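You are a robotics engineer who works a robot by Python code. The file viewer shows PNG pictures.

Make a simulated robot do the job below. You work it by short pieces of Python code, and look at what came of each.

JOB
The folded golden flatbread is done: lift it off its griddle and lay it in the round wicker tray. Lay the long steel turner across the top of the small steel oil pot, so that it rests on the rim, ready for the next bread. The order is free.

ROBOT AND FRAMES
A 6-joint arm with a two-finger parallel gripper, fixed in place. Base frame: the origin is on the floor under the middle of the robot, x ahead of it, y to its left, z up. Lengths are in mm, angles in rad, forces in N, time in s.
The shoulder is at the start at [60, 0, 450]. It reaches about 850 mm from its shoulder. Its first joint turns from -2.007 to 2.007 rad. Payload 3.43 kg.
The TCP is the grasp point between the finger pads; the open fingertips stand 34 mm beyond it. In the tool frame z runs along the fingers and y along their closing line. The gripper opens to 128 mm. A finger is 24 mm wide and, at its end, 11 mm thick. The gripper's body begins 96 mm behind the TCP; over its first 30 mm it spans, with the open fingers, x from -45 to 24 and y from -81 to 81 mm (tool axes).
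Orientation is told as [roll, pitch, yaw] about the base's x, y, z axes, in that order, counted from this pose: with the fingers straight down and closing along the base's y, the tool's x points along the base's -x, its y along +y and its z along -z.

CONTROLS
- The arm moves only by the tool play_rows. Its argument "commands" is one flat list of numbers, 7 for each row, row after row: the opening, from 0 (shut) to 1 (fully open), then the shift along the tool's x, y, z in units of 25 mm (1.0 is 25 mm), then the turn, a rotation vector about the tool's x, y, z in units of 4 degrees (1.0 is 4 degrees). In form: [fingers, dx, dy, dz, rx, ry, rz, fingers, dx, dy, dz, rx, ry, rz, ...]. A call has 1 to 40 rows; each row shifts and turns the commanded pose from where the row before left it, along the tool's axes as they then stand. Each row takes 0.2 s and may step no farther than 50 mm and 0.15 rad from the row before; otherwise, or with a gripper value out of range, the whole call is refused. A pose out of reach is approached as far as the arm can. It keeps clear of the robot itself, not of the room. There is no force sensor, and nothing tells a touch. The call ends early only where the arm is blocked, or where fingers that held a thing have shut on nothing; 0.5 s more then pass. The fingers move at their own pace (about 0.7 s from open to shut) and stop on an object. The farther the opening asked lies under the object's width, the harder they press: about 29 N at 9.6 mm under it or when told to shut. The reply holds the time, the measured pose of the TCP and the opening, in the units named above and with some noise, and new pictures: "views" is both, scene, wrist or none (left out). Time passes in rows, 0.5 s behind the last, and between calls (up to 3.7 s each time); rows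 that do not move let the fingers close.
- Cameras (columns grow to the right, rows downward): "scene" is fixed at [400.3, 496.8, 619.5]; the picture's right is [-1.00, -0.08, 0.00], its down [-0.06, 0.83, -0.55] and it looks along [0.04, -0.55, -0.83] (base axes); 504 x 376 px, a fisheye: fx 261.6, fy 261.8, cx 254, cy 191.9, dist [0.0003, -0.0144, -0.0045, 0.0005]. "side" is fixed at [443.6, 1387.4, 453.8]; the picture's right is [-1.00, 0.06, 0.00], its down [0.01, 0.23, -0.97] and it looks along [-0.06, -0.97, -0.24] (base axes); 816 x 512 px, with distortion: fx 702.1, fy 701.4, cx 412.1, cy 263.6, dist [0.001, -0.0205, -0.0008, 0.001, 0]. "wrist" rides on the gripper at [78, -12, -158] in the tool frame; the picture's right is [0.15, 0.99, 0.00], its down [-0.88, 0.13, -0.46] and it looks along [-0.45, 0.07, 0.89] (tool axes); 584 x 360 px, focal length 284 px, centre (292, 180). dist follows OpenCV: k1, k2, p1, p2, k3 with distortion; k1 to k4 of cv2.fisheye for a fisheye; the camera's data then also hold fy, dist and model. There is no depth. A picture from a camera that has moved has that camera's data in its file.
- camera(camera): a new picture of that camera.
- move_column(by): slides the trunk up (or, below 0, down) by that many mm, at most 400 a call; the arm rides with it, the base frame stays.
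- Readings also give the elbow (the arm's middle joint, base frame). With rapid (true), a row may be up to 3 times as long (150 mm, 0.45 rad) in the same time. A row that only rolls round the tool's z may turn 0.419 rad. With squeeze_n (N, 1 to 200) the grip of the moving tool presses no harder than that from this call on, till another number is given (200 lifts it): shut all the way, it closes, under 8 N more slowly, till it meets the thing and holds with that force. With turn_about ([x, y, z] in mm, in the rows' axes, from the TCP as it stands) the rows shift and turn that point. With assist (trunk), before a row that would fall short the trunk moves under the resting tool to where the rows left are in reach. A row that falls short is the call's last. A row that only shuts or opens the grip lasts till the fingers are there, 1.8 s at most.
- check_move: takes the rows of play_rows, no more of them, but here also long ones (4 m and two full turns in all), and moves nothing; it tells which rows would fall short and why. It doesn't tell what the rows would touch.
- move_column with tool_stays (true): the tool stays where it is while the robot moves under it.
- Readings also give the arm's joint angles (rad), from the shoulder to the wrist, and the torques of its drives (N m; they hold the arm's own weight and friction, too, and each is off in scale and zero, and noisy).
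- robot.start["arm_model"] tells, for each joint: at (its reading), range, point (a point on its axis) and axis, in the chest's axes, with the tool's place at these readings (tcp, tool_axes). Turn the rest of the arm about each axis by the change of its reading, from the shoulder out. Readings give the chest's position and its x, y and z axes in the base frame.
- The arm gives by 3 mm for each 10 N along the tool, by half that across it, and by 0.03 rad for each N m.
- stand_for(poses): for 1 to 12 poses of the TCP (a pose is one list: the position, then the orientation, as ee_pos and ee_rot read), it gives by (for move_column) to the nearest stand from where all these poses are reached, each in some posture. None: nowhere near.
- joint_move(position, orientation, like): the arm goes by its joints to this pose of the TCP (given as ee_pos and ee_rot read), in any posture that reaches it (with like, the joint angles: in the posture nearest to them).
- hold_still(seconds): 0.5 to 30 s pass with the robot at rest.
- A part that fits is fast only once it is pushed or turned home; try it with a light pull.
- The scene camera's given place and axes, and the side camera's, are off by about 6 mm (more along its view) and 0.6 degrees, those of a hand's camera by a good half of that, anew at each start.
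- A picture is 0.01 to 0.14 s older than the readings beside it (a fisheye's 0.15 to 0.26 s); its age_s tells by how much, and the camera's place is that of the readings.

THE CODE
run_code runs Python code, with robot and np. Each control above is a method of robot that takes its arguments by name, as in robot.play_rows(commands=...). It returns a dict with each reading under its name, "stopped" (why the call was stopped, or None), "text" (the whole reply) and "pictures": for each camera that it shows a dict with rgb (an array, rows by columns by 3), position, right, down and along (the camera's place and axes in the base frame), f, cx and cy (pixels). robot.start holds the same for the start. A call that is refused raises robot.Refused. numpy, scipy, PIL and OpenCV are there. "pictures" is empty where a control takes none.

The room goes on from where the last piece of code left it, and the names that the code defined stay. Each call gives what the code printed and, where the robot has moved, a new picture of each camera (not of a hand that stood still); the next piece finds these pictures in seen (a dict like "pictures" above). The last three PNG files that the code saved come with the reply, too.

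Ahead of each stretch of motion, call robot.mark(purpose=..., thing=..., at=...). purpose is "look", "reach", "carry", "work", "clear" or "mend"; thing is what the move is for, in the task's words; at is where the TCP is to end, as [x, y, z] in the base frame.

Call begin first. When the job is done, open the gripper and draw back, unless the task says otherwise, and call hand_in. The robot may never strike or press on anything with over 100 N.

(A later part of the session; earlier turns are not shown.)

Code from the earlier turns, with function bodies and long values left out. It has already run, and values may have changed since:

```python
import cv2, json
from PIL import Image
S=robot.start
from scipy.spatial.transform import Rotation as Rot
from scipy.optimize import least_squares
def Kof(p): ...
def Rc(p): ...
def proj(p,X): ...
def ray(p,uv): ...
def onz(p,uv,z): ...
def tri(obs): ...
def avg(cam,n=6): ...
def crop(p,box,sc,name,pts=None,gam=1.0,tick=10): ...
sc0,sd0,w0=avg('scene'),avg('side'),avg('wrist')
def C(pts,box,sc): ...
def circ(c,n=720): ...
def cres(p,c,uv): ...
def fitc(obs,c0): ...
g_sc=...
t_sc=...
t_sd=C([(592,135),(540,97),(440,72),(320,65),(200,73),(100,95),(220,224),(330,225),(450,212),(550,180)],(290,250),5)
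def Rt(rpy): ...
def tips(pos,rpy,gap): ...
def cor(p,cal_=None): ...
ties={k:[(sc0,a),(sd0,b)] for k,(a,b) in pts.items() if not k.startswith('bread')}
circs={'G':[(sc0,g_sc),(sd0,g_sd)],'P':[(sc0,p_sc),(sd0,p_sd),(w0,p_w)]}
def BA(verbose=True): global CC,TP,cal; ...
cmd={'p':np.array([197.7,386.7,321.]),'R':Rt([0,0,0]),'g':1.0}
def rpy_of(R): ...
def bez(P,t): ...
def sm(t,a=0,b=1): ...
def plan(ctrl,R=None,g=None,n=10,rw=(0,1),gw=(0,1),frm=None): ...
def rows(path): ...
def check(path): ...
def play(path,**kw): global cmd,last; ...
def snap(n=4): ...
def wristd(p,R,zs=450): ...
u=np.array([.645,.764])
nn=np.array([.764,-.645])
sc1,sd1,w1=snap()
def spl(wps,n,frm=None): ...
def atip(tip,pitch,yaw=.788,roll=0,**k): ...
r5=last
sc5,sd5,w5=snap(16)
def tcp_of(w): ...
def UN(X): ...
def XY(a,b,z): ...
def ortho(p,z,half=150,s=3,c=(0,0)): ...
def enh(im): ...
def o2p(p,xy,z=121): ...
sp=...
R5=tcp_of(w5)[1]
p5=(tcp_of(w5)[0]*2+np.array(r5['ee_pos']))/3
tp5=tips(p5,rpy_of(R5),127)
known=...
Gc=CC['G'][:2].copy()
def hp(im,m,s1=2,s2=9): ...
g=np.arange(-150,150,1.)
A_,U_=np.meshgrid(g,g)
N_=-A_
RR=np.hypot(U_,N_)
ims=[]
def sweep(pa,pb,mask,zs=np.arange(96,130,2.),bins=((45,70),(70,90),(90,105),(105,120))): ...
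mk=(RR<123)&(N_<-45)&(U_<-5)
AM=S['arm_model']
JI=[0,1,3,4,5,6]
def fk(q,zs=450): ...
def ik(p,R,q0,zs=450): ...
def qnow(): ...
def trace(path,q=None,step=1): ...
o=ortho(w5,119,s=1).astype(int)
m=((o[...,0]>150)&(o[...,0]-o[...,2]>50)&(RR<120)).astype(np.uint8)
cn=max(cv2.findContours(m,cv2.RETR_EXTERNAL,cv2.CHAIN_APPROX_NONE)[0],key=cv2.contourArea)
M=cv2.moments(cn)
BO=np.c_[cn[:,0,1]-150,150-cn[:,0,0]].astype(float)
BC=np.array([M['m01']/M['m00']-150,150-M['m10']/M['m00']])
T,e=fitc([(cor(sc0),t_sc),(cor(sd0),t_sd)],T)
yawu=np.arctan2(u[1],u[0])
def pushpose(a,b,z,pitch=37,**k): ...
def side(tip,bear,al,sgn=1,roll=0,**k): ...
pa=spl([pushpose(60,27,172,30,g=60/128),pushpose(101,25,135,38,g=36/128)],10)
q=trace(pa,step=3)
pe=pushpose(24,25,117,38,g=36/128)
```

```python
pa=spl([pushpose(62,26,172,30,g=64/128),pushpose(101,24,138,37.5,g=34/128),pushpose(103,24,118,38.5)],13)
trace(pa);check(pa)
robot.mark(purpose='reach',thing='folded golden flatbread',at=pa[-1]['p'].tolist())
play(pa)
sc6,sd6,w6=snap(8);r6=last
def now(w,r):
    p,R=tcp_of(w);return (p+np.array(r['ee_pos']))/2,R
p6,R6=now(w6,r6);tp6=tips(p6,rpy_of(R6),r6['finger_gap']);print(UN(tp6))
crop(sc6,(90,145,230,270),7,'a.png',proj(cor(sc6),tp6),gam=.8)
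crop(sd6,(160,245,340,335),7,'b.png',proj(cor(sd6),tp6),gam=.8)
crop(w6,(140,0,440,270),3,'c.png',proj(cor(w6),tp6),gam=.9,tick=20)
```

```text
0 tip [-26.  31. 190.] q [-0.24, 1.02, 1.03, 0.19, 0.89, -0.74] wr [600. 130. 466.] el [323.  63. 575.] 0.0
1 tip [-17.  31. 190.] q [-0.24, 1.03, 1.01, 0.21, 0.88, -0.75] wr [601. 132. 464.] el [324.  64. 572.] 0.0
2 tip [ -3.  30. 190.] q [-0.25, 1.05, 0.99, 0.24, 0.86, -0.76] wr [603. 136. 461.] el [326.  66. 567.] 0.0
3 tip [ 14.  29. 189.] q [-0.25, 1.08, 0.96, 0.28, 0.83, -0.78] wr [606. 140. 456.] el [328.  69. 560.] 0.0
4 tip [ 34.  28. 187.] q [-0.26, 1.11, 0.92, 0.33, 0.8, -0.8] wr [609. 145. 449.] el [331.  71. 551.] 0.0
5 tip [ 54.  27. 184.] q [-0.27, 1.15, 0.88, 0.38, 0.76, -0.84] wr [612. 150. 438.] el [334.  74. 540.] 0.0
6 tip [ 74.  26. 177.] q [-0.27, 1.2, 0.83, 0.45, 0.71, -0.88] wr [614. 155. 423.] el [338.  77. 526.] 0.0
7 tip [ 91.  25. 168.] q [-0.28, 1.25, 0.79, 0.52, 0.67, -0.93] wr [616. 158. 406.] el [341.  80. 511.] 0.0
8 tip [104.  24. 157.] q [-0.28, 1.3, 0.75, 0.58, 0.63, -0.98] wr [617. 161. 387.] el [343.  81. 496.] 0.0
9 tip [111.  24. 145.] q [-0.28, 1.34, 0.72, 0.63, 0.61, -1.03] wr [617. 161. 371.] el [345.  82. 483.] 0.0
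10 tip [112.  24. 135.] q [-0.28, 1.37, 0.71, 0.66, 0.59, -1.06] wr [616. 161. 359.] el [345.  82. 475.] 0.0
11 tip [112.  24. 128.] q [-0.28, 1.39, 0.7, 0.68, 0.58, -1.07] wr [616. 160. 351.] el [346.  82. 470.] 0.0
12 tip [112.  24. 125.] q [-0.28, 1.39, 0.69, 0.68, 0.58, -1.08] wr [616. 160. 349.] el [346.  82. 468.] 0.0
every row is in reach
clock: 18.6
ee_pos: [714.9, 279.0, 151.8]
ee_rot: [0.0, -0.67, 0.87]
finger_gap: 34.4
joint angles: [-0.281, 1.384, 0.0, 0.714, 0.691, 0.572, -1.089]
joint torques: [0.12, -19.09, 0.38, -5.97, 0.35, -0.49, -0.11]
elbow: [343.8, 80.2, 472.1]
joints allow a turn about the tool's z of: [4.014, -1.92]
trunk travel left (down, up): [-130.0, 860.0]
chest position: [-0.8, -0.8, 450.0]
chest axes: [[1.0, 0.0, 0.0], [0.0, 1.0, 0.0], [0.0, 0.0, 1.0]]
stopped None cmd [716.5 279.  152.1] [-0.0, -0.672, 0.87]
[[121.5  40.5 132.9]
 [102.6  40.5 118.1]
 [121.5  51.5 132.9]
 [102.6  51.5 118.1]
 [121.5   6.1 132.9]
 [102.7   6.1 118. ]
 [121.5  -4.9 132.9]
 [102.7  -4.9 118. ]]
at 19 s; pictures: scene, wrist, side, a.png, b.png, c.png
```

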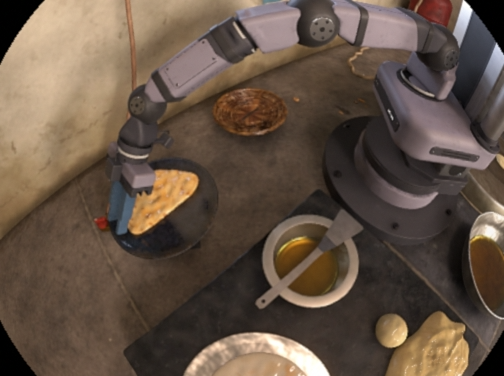

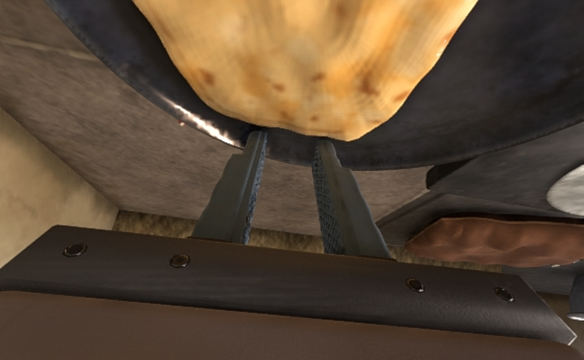

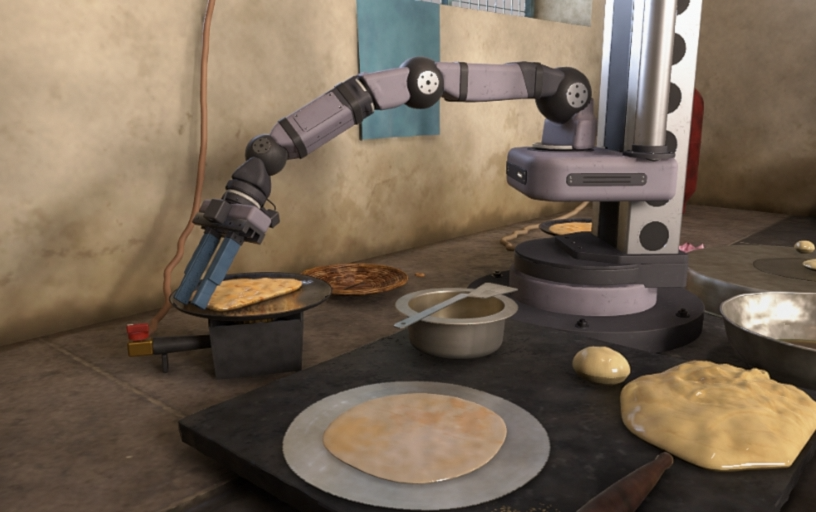

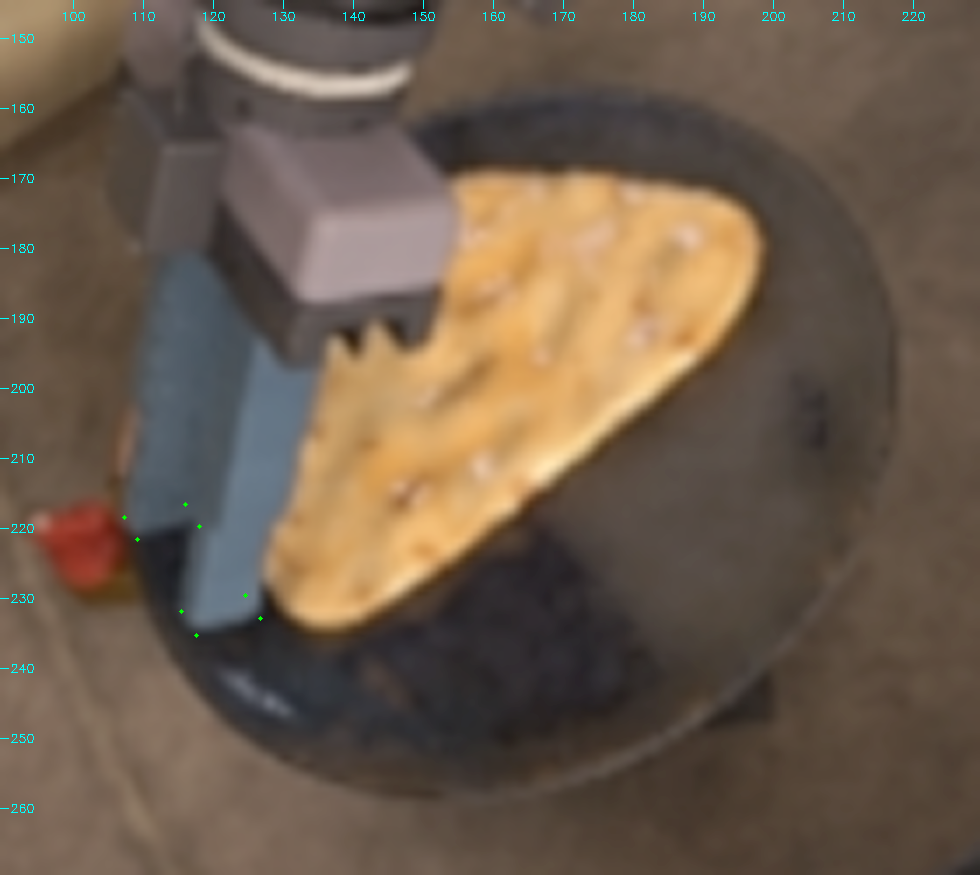

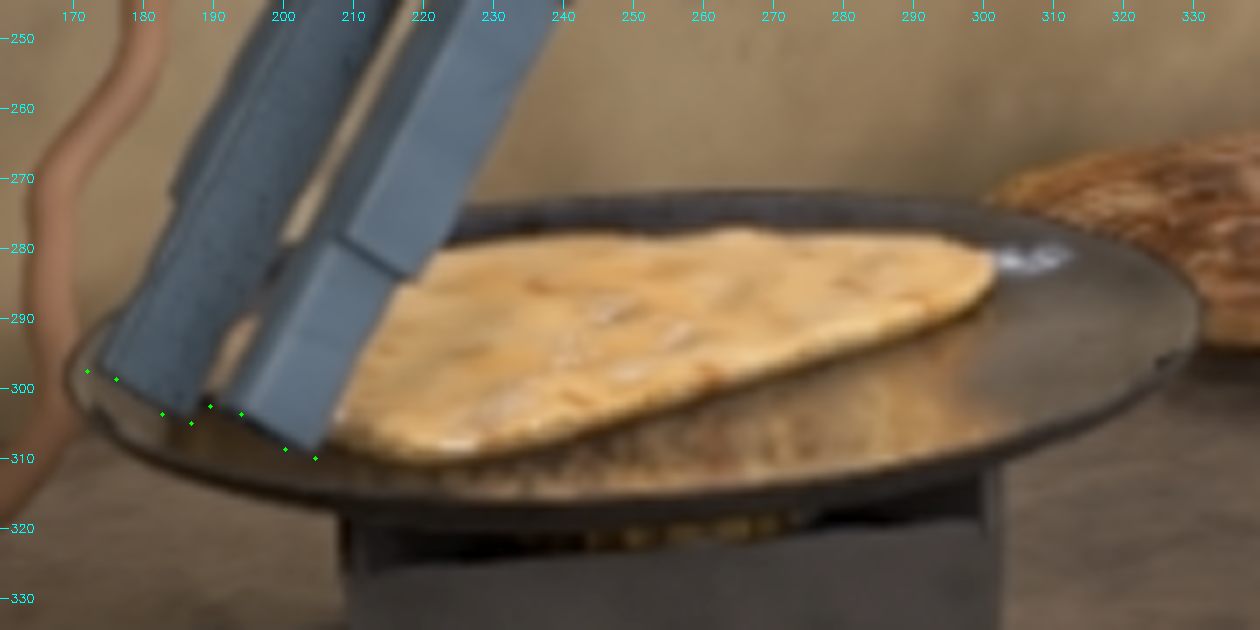

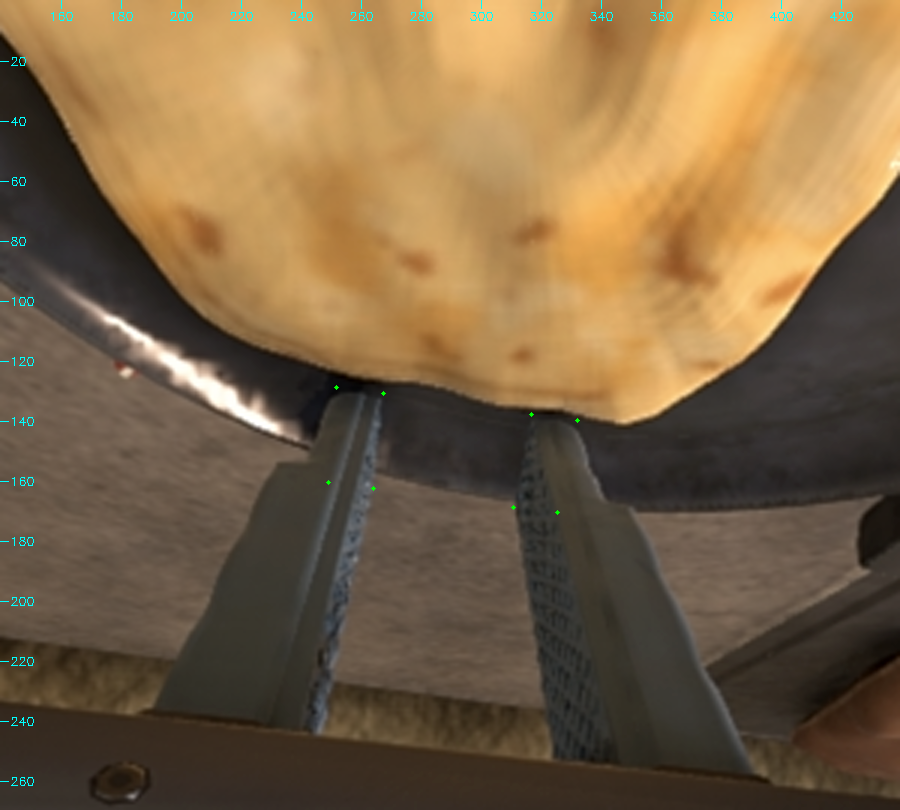

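```python
pa=spl([pushpose(96,24,115.8,38.3),pushpose(82,24,115.5,38),pushpose(66,24,115.5,38)],7)
robot.mark(purpose='work',thing='folded golden flatbread',at=pushpose(26,24,115.5,38)['p'].tolist())
play(pa)
sc7,sd7,w7=snap(4);r7=last
X=circ(CC['G'],36)
crop(sc7,(90,135,240,270),7,'a.png',proj(cor(sc7),X),gam=.8)
crop(sd7,(160,245,350,335),7,'b.png',proj(cor(sd7),X),gam=.8)
```

```text
clock: 20.1
ee_pos: [693.3, 251.7, 150.6]
ee_rot: [-0.004, -0.661, 0.87]
finger_gap: 34.4
joint angles: [-0.246, 1.248, 0.0, 1.004, 0.874, 0.485, -1.332]
joint torques: [0.66, -17.64, 0.41, -5.42, 0.17, -0.18, -0.09]
elbow: [342.5, 71.6, 510.2]
joints allow a turn about the tool's z of: [4.363, -1.571]
trunk travel left (down, up): [-130.0, 860.0]
chest position: [-0.8, -0.8, 450.0]
chest axes: [[1.0, 0.0, 0.0], [0.0, 1.0, 0.0], [0.0, 0.0, 1.0]]
stopped None cmd [692.9 251.  149.7] [0.0, -0.663, 0.87]
at 20 s; pictures: scene, wrist, side, a.png, b.png
```

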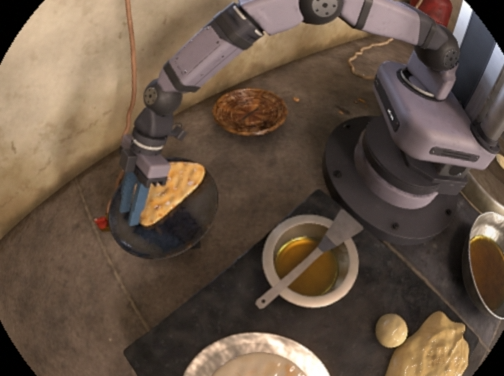

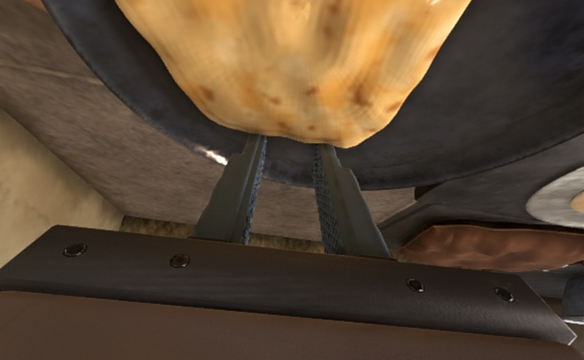

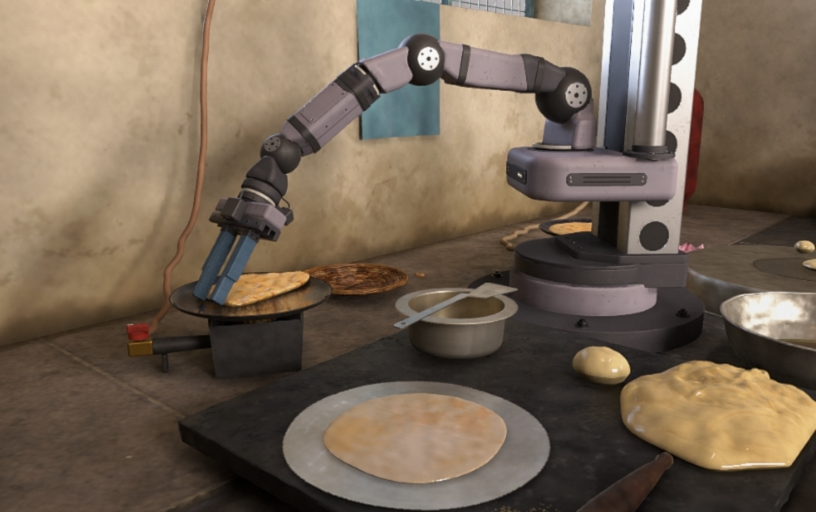

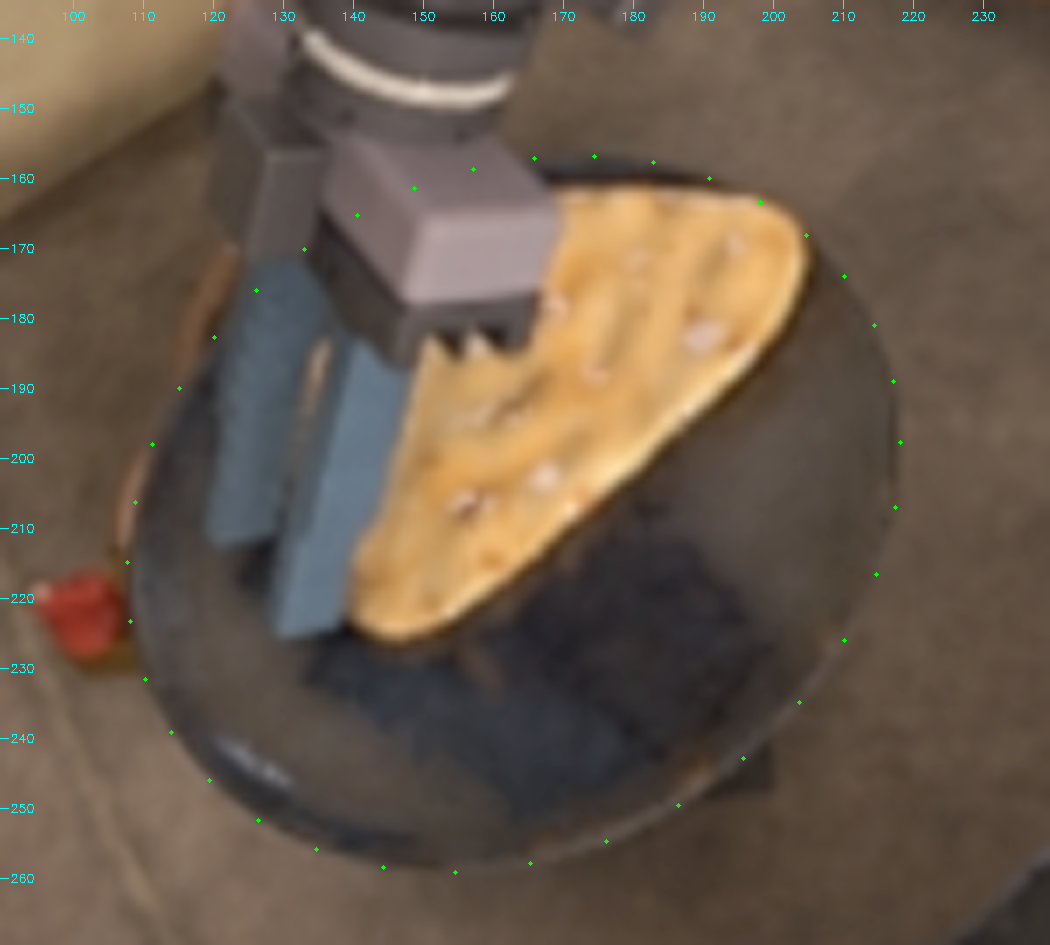

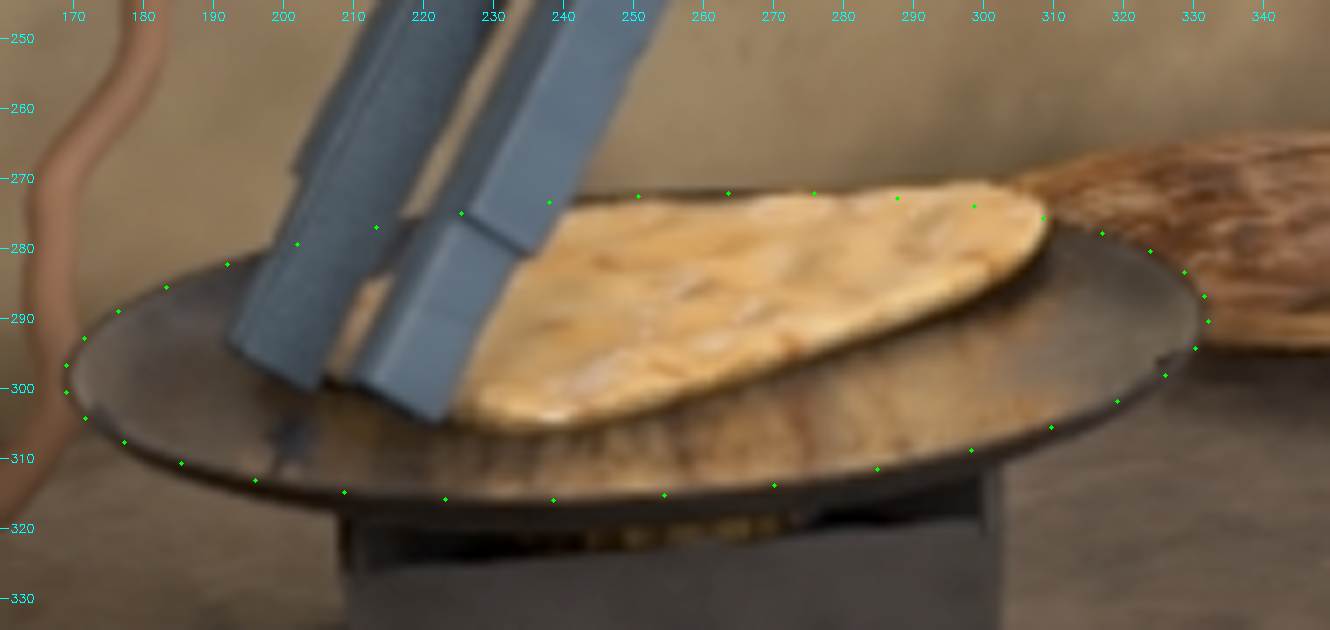

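```python
pa=plan([pushpose(14,22,115.5,38)['p']],n=7)
robot.mark(purpose='work',thing='folded golden flatbread',at=pa[-1]['p'].tolist())
play(pa)
sc8,sd8,w8=snap(8);r8=last
X=circ(CC['G'],36)
crop(sc8,(100,130,240,260),7,'a.png',proj(cor(sc8),X),gam=.8)
crop(sd8,(160,245,350,335),7,'b.png',proj(cor(sd8),X),gam=.8)
Image.fromarray(np.hstack([enh(ortho(p,132,half=120,c=(-85,20))) for p in (sc8,sd8)])).save('c.png')
```

```text
clock: 21.9
ee_pos: [657.8, 211.5, 151.0]
ee_rot: [-0.001, -0.661, 0.868]
finger_gap: 34.4
joint angles: [-0.187, 1.101, 0.0, 1.319, 1.175, 0.431, -1.709]
joint torques: [0.27, -16.89, 0.52, -4.54, 0.09, 0.09, -0.01]
elbow: [337.1, 53.5, 553.2]
joints allow a turn about the tool's z of: [4.712, -1.222]
trunk travel left (down, up): [-130.0, 860.0]
chest position: [-0.8, -0.8, 450.0]
chest axes: [[1.0, 0.0, 0.0], [0.0, 1.0, 0.0], [0.0, 0.0, 1.0]]
stopped None cmd [657.8 212.5 149.7] [0.0, -0.663, 0.87]
at 22 s; pictures: scene, wrist, side, a.png, b.png, c.png
```

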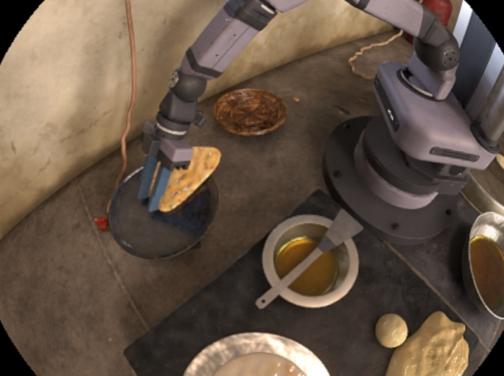

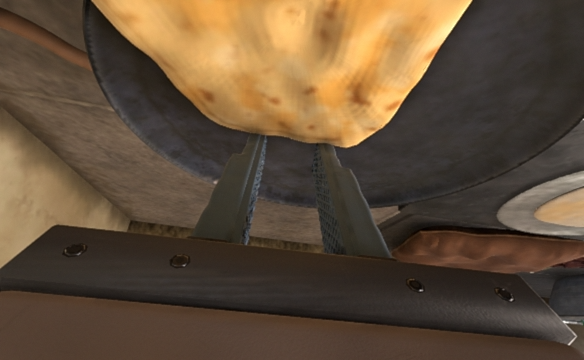

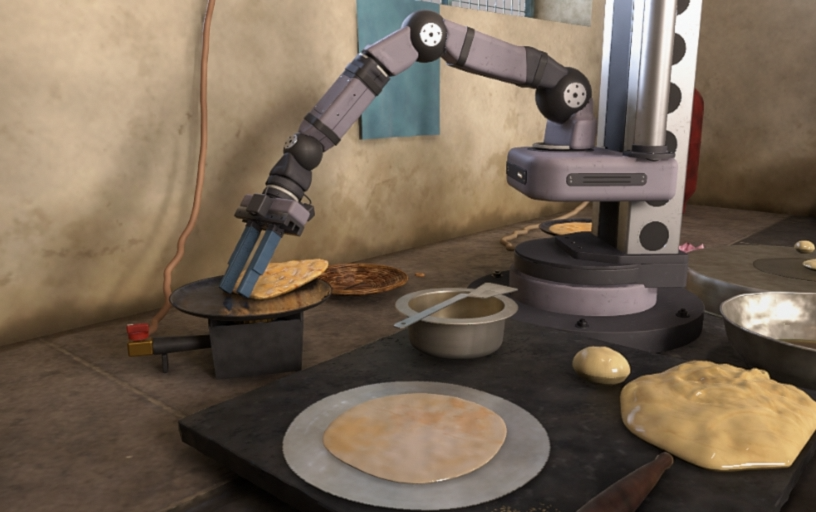

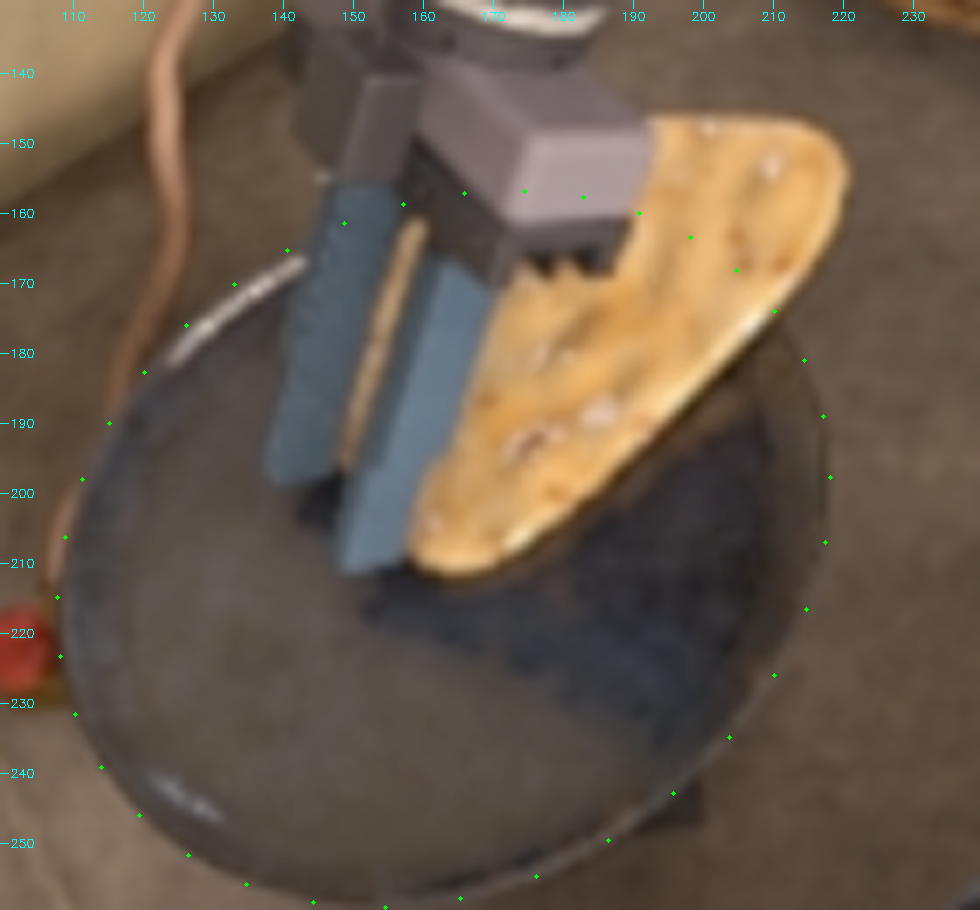

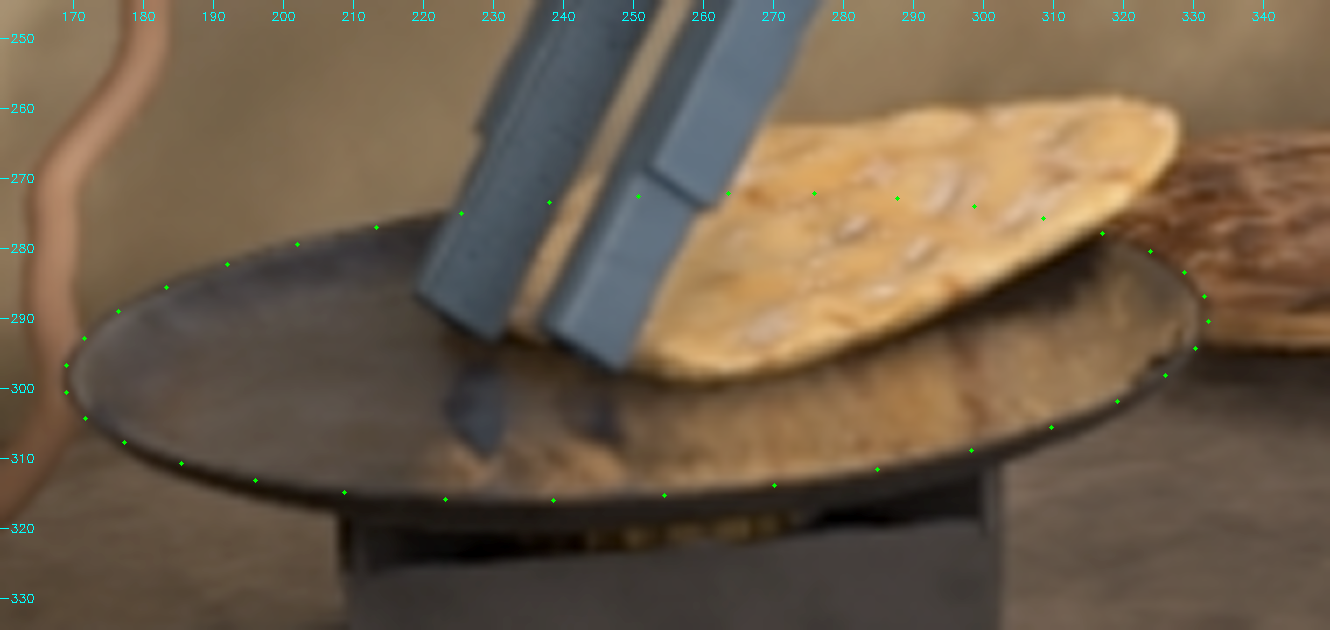

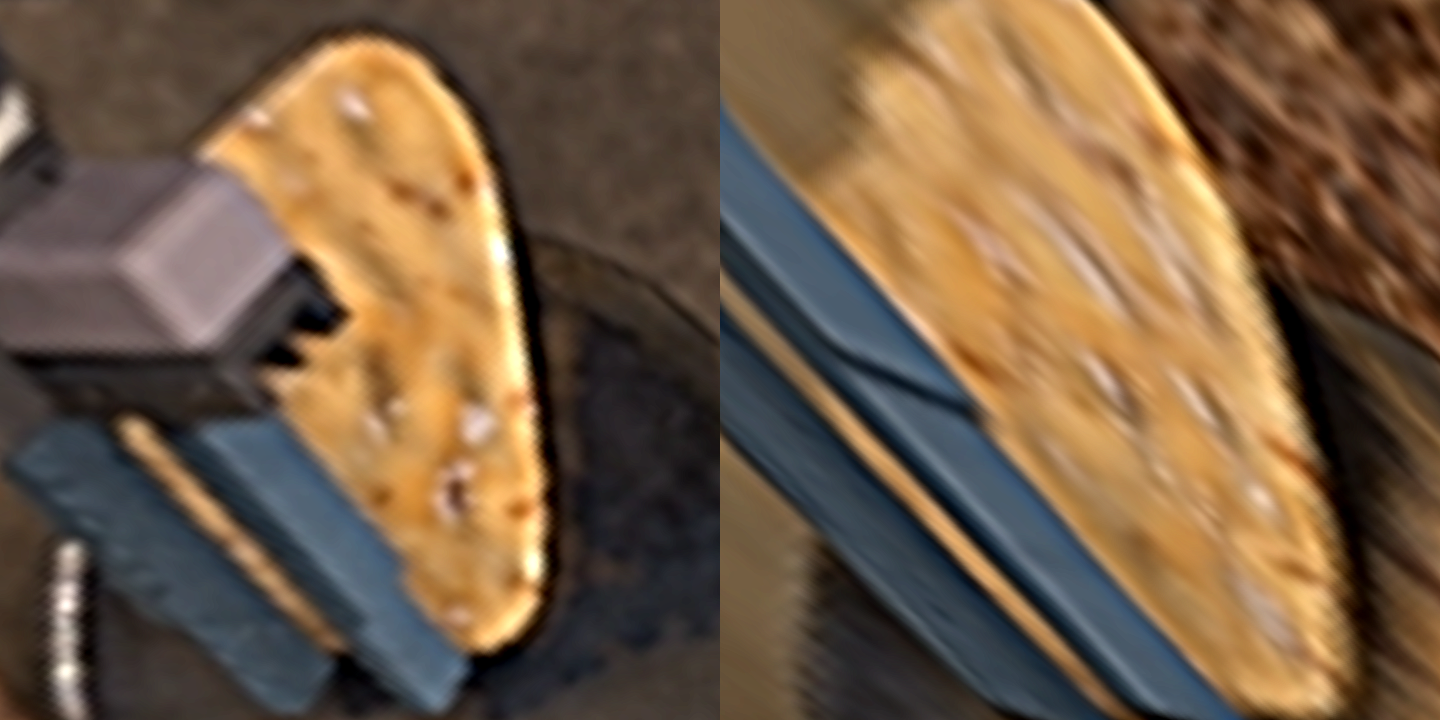

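```python
def o3(p,xy): return proj(cor(p),XY(xy[1]/3-120-85,120-xy[0]/3+20,132))[0]
obs=[(sc8,k,o3(sc8,v)) for k,v in dict(s8=(402,190),s9=(465,181),s10=(518,401),s6=(521,508),s5=(514,578),s3=(380,495)).items()]
obs+=[(sd8,k,o3(sd8,v)) for k,v in dict(s10=(556,443),s6=(565,565),s9=(440,140),s7=(250,360)).items()]
obs+=[(w8,k,np.array(v)) for k,v in dict(s1=(208,96),s2=(275,100),s3=(316,89),s4=(311,127),s6=(394,107)).items()]
B0=XY(BC[0],BC[1],119);BO3=np.array([XY(a,b,119) for a,b in BO[::6]])
def bt(x,X): return (np.array(X)-B0)@Rot.from_rotvec(x[3:]).as_matrix().T+B0+x[:3]
r=least_squares(lambda x:np.concatenate([proj(cor(p),bt(x,TP[k]))[0]-uv for p,k,uv in obs]),[-50,-60,5,0,0,0]);xb=r.x
print(r.fun,xb[:3],np.degrees(xb[3:]));Bn=Rot.from_rotvec(xb[3:]).apply([0,0,1]);print('normal u,n',np.degrees([Bn[:2]@u,Bn[:2]@nn]))
Bw=bt(xb,BO3);print('com',UN(bt(xb,B0)));U=UN(Bw);print(U[U[:,0]<-140].tolist().__len__());print(U[U[:,0]<-140])
crop(sc8,(100,130,240,260),7,'a.png',proj(cor(sc8),Bw),gam=.8)
crop(sd8,(160,245,350,335),7,'b.png',proj(cor(sd8),Bw),gam=.8)
```

```text
[ 1.   0.1  1.4  0.6  0.5 -0.2  0.2  0.1  0.5  0.6  0.2  0.1  0.5 -0.4
  1.1  0.4  0.4  1.3  1.7  0.3  0.4 -1.5  0.2  0.8 -4.2  3.6  2.  -1.4
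  0.5 -0.9] [-49.7 -63.4   5.3] [-4.9  3.5  3.3]
normal u,n [ 6.  -0.6]
com [[-79.4  29.3 124.3]]
23
[[-188.    14.1  135.6]
 [-185.6   20.   135.4]
 [-182.3   25.8  135.2]
 [-179.    31.6  134.9]
 [-175.7   37.5  134.6]
 [-171.3   43.2  134.2]
 [-166.    48.9  133.7]
 [-161.7   54.7  133.3]
 [-156.4   60.4  132.8]
 [-151.1   66.1  132.3]
 [-147.8   71.9  132. ]
 [-142.5   77.6  131.5]
 [-141.6  -26.6  130.3]
 [-147.3  -23.3  130.9]
 [-153.4  -23.9  131.5]
 [-159.2  -21.6  132.2]
 [-165.   -19.2  132.8]
 [-170.8  -15.9  133.5]
 [-176.6  -12.6  134.1]
 [-182.3   -7.2  134.8]
 [-185.9   -1.   135.2]
 [-188.5    5.2  135.6]
 [-188.2   11.1  135.6]]
at 22 s; pictures: a.png, b.png
```

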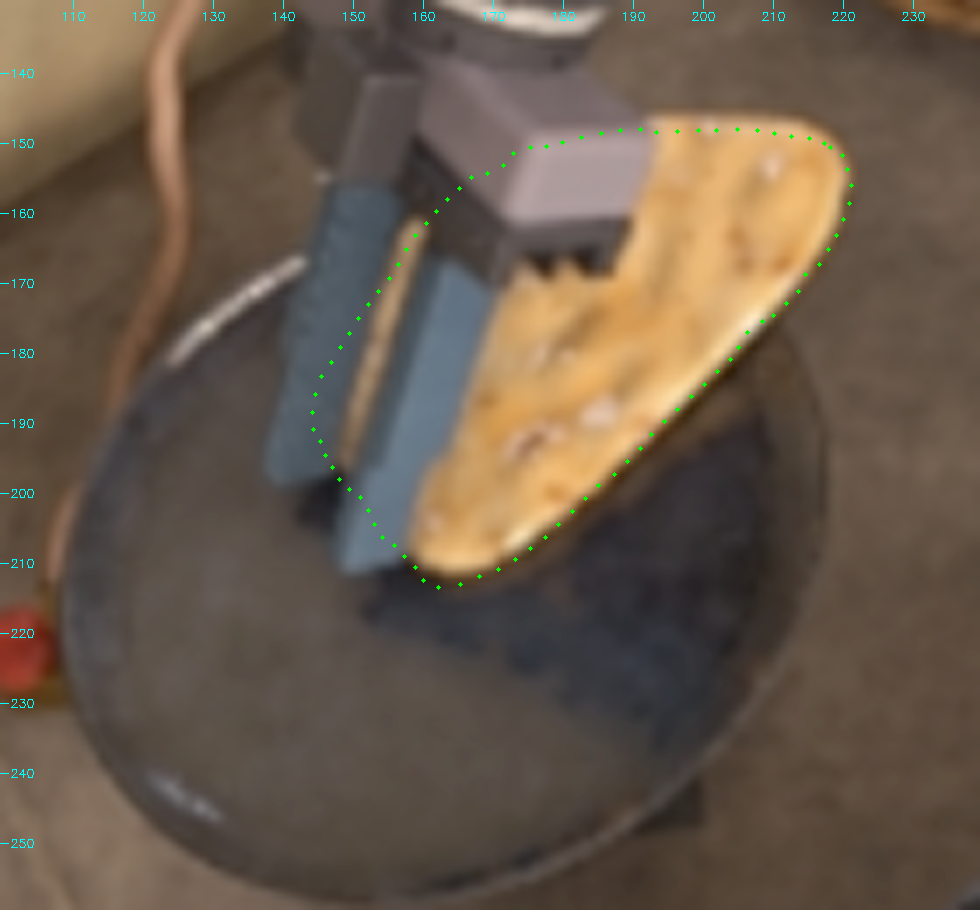

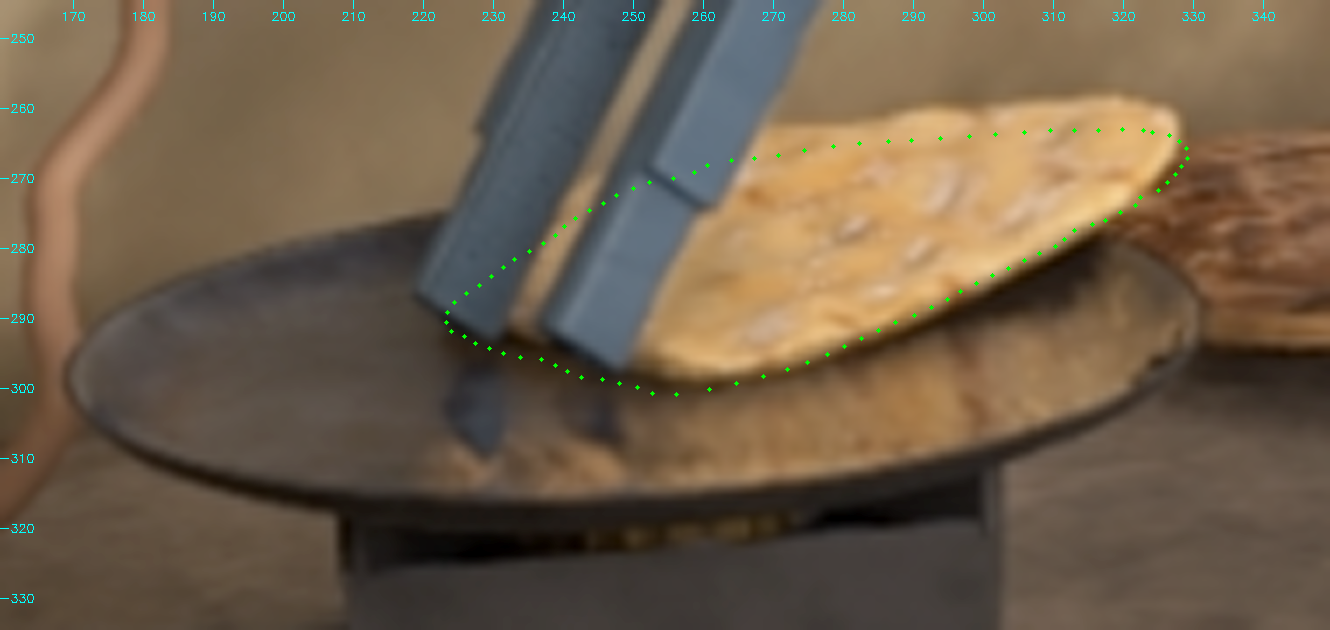

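```python
def handpts(c):
    gp=c['g']*64;L=[]
    for s in(-1,1):
        for x in(-12,12):
            for z in np.linspace(-96,34,14):
                L+=[[x,s*gp,z],[x,s*(gp+(11 if z>-5 else 18)),z]]
    for x in(-45,-10,30):
        for y in np.linspace(-83,83,9):
            for z in(-96,-126,-160):L.append([x,y,z])
    L+=[[x,y,z] for x in(70,105) for y in(-35,15) for z in(-150,-190)]
    return c['p']+np.array(L)@c['R'].T
from scipy.spatial import cKDTree
bs=np.concatenate([bt(xb,B0)+(Bw-bt(xb,B0))*f+[0,0,7] for f in np.linspace(.1,1,10)])
gs=np.concatenate([circ([*Gc,r,114+max(0,r-112)*.45],120) for r in np.arange(10,136,5)])
kb,kg=cKDTree(bs),cKDTree(gs)
Pe=side(XY(-208,7,141),41,6,-1)
def mixR(Ra,Rb,t): return Ra@Rot.from_rotvec(t*Rot.from_matrix(Ra.T@Rb).as_rotvec()).as_matrix()
def wp(a,b,z,t,**k):
    R=mixR(cmd['R'],Pe['R'],t);return dict(p=XY(a,b,z)-34*R[:,2],R=R,**k)
pb=spl([wp(24,22,150,.03),wp(-50,20,195,.33,g=44/128),wp(-160,12,200,.74),wp(-211,7,172,.95),Pe],22)
for c in pb:
    H=handpts(c);print(UN(c['p']+34*c['R'][:,2])[0],round(kb.query(H)[0].min()),round(kg.query(H)[0].min()),round(H[:,2].min()))
trace(pb,step=3);check(pb);rr=np.reshape(rows(pb),(-1,7));print(np.linalg.norm(rr[:,1:4],axis=1).max()*25,np.linalg.norm(rr[:,4:],axis=1).max()*4)
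```

```text
[ 23.7  22.  125.3] 4 58 118
[ 24.3  22.  132.1] 3 60 124
[ 24.6  22.  142.5] 13 64 134
[ 22.9  22.  154.9] 24 70 146
[ 16.7  21.8 167. ] 33 77 156
[  5.1  21.5 177.4] 40 81 164
[-11.9  21.1 185.6] 43 75 169
[-32.9  20.5 191.6] 43 66 171
[-55.3  19.8 195.9] 41 56 172
[-77.1  18.8 199.3] 39 46 172
[-98.1  17.4 201.5] 37 38 172
[-118.6   15.8  202.4] 34 37 171
[-138.8   14.   201.9] 30 43 162
[-159.1   12.1  200.1] 26 55 151
[-178.9   10.2  196.8] 20 68 140
[-195.4    8.6  191. ] 19 80 129
[-206.3    7.5  182.4] 24 88 117
[-211.1    7.   171.3] 27 90 104
[-211.1    6.9  159.6] 26 88 92
[-209.7    6.9  149.7] 28 86 81
[-208.4    7.   143.3] 29 85 74
[-207.9    7.   141. ] 27 84 72
0 tip [ 24.  22. 125.] q [-0.19, 1.1, 1.31, 1.17, 0.44, -1.7] wr [558.  94. 350.] el [335.  52. 553.] 0.0
3 tip [ 23.  22. 155.] q [-0.17, 1.04, 1.35, 1.18, 0.48, -1.65] wr [558.  85. 374.] el [329.  46. 571.] 0.0
6 tip [-12.  21. 186.] q [-0.06, 0.93, 1.55, 1.46, 0.62, -1.79] wr [531.  30. 380.] el [318.  16. 598.] 0.0
9 tip [-77.  19. 199.] q [0.12, 0.91, 1.81, 1.75, 0.9, -1.89] wr [469. -51. 344.] el [313. -32. 605.] 0.0
12 tip [-139.   14.  202.] q [0.3, 0.98, 1.99, 1.86, 1.18, -1.87] wr [ 397. -104.  295.] el [313. -79. 587.] 0.0
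15 tip [-195.    9.  191.] q [0.46, 1.12, 2.09, 1.89, 1.41, -1.83] wr [ 326. -133.  243.] el [ 313. -126.  548.] 0.0
18 tip [-211.    7.  160.] q [0.5, 1.29, 2.04, 1.92, 1.52, -1.79] wr [ 298. -131.  193.] el [ 319. -142.  498.] 0.0
21 tip [-208.    7.  141.] q [0.48, 1.37, 1.98, 1.96, 1.55, -1.77] wr [ 297. -125.  171.] el [ 323. -139.  474.] 0.0
every row is in reach
24.088541295261212 8.490505634976905
at 22 s; pictures: scene, wrist, side
```

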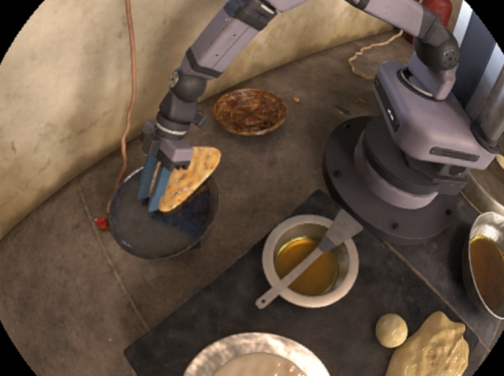

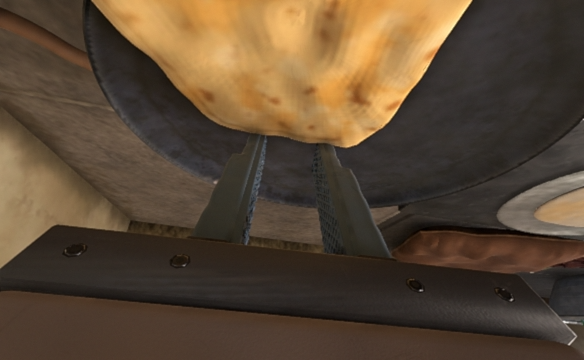

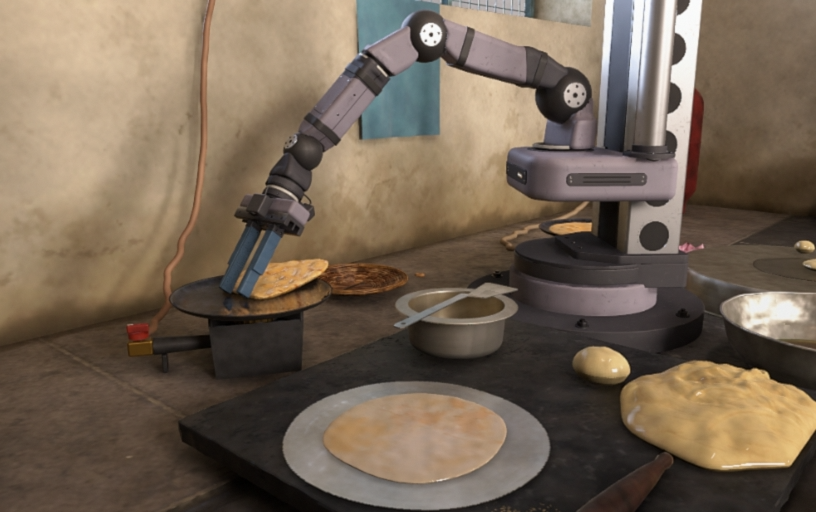

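```python
pb=spl([wp(26,22,150,.03),wp(-50,20,195,.33,g=44/128),wp(-160,12,202,.74),wp(-211,7,173,.95),Pe],24)
robot.mark(purpose='reach',thing='folded golden flatbread',at=side(XY(-150,16,135),41,6,-1)['p'].tolist())
play(pb)
sc9,sd9,w9=snap(8);r9=last
p9,R9=now(w9,r9);tp9=tips(p9,rpy_of(R9),r9['finger_gap']);print(UN(tp9))
X=np.r_[tp9,Bw]
crop(sc9,(120,110,270,230),7,'a.png',proj(cor(sc9),X),gam=.8)
crop(sd9,(200,225,390,325),7,'b.png',proj(cor(sd9),X),gam=.8)
crop(w9,(170,80,410,260),5,'c.png',proj(cor(w9),X),gam=.8,tick=20)
```

```text
clock: 27.0
ee_pos: [486.2, 39.1, 144.1]
ee_rot: [1.466, -0.006, -0.855]
finger_gap: 44.5
joint angles: [0.482, 1.377, 0.0, 1.981, 1.958, 1.548, -1.777]
joint torques: [0.05, -12.61, 0.51, 0.73, -0.28, 1.25, -0.09]
elbow: [324.8, -138.9, 471.2]
joints allow a turn about the tool's z of: [4.712, -1.222]
trunk travel left (down, up): [-130.0, 860.0]
chest position: [-0.8, -0.8, 450.0]
chest axes: [[1.0, 0.0, 0.0], [0.0, 1.0, 0.0], [0.0, 0.0, 1.0]]
stopped None cmd [485.   39.2 144.6] [1.466, 0.0, -0.855]
[[-211.9   19.4  118.8]
 [-208.2   -4.3  118.7]
 [-213.    19.3  107.9]
 [-209.3   -4.4  107.8]
 [-207.3   19.9  163.1]
 [-203.6   -3.8  163. ]
 [-206.1   20.   174. ]
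 [-202.4   -3.7  173.9]]
at 27 s; pictures: scene, wrist, side, a.png, b.png, c.png
```

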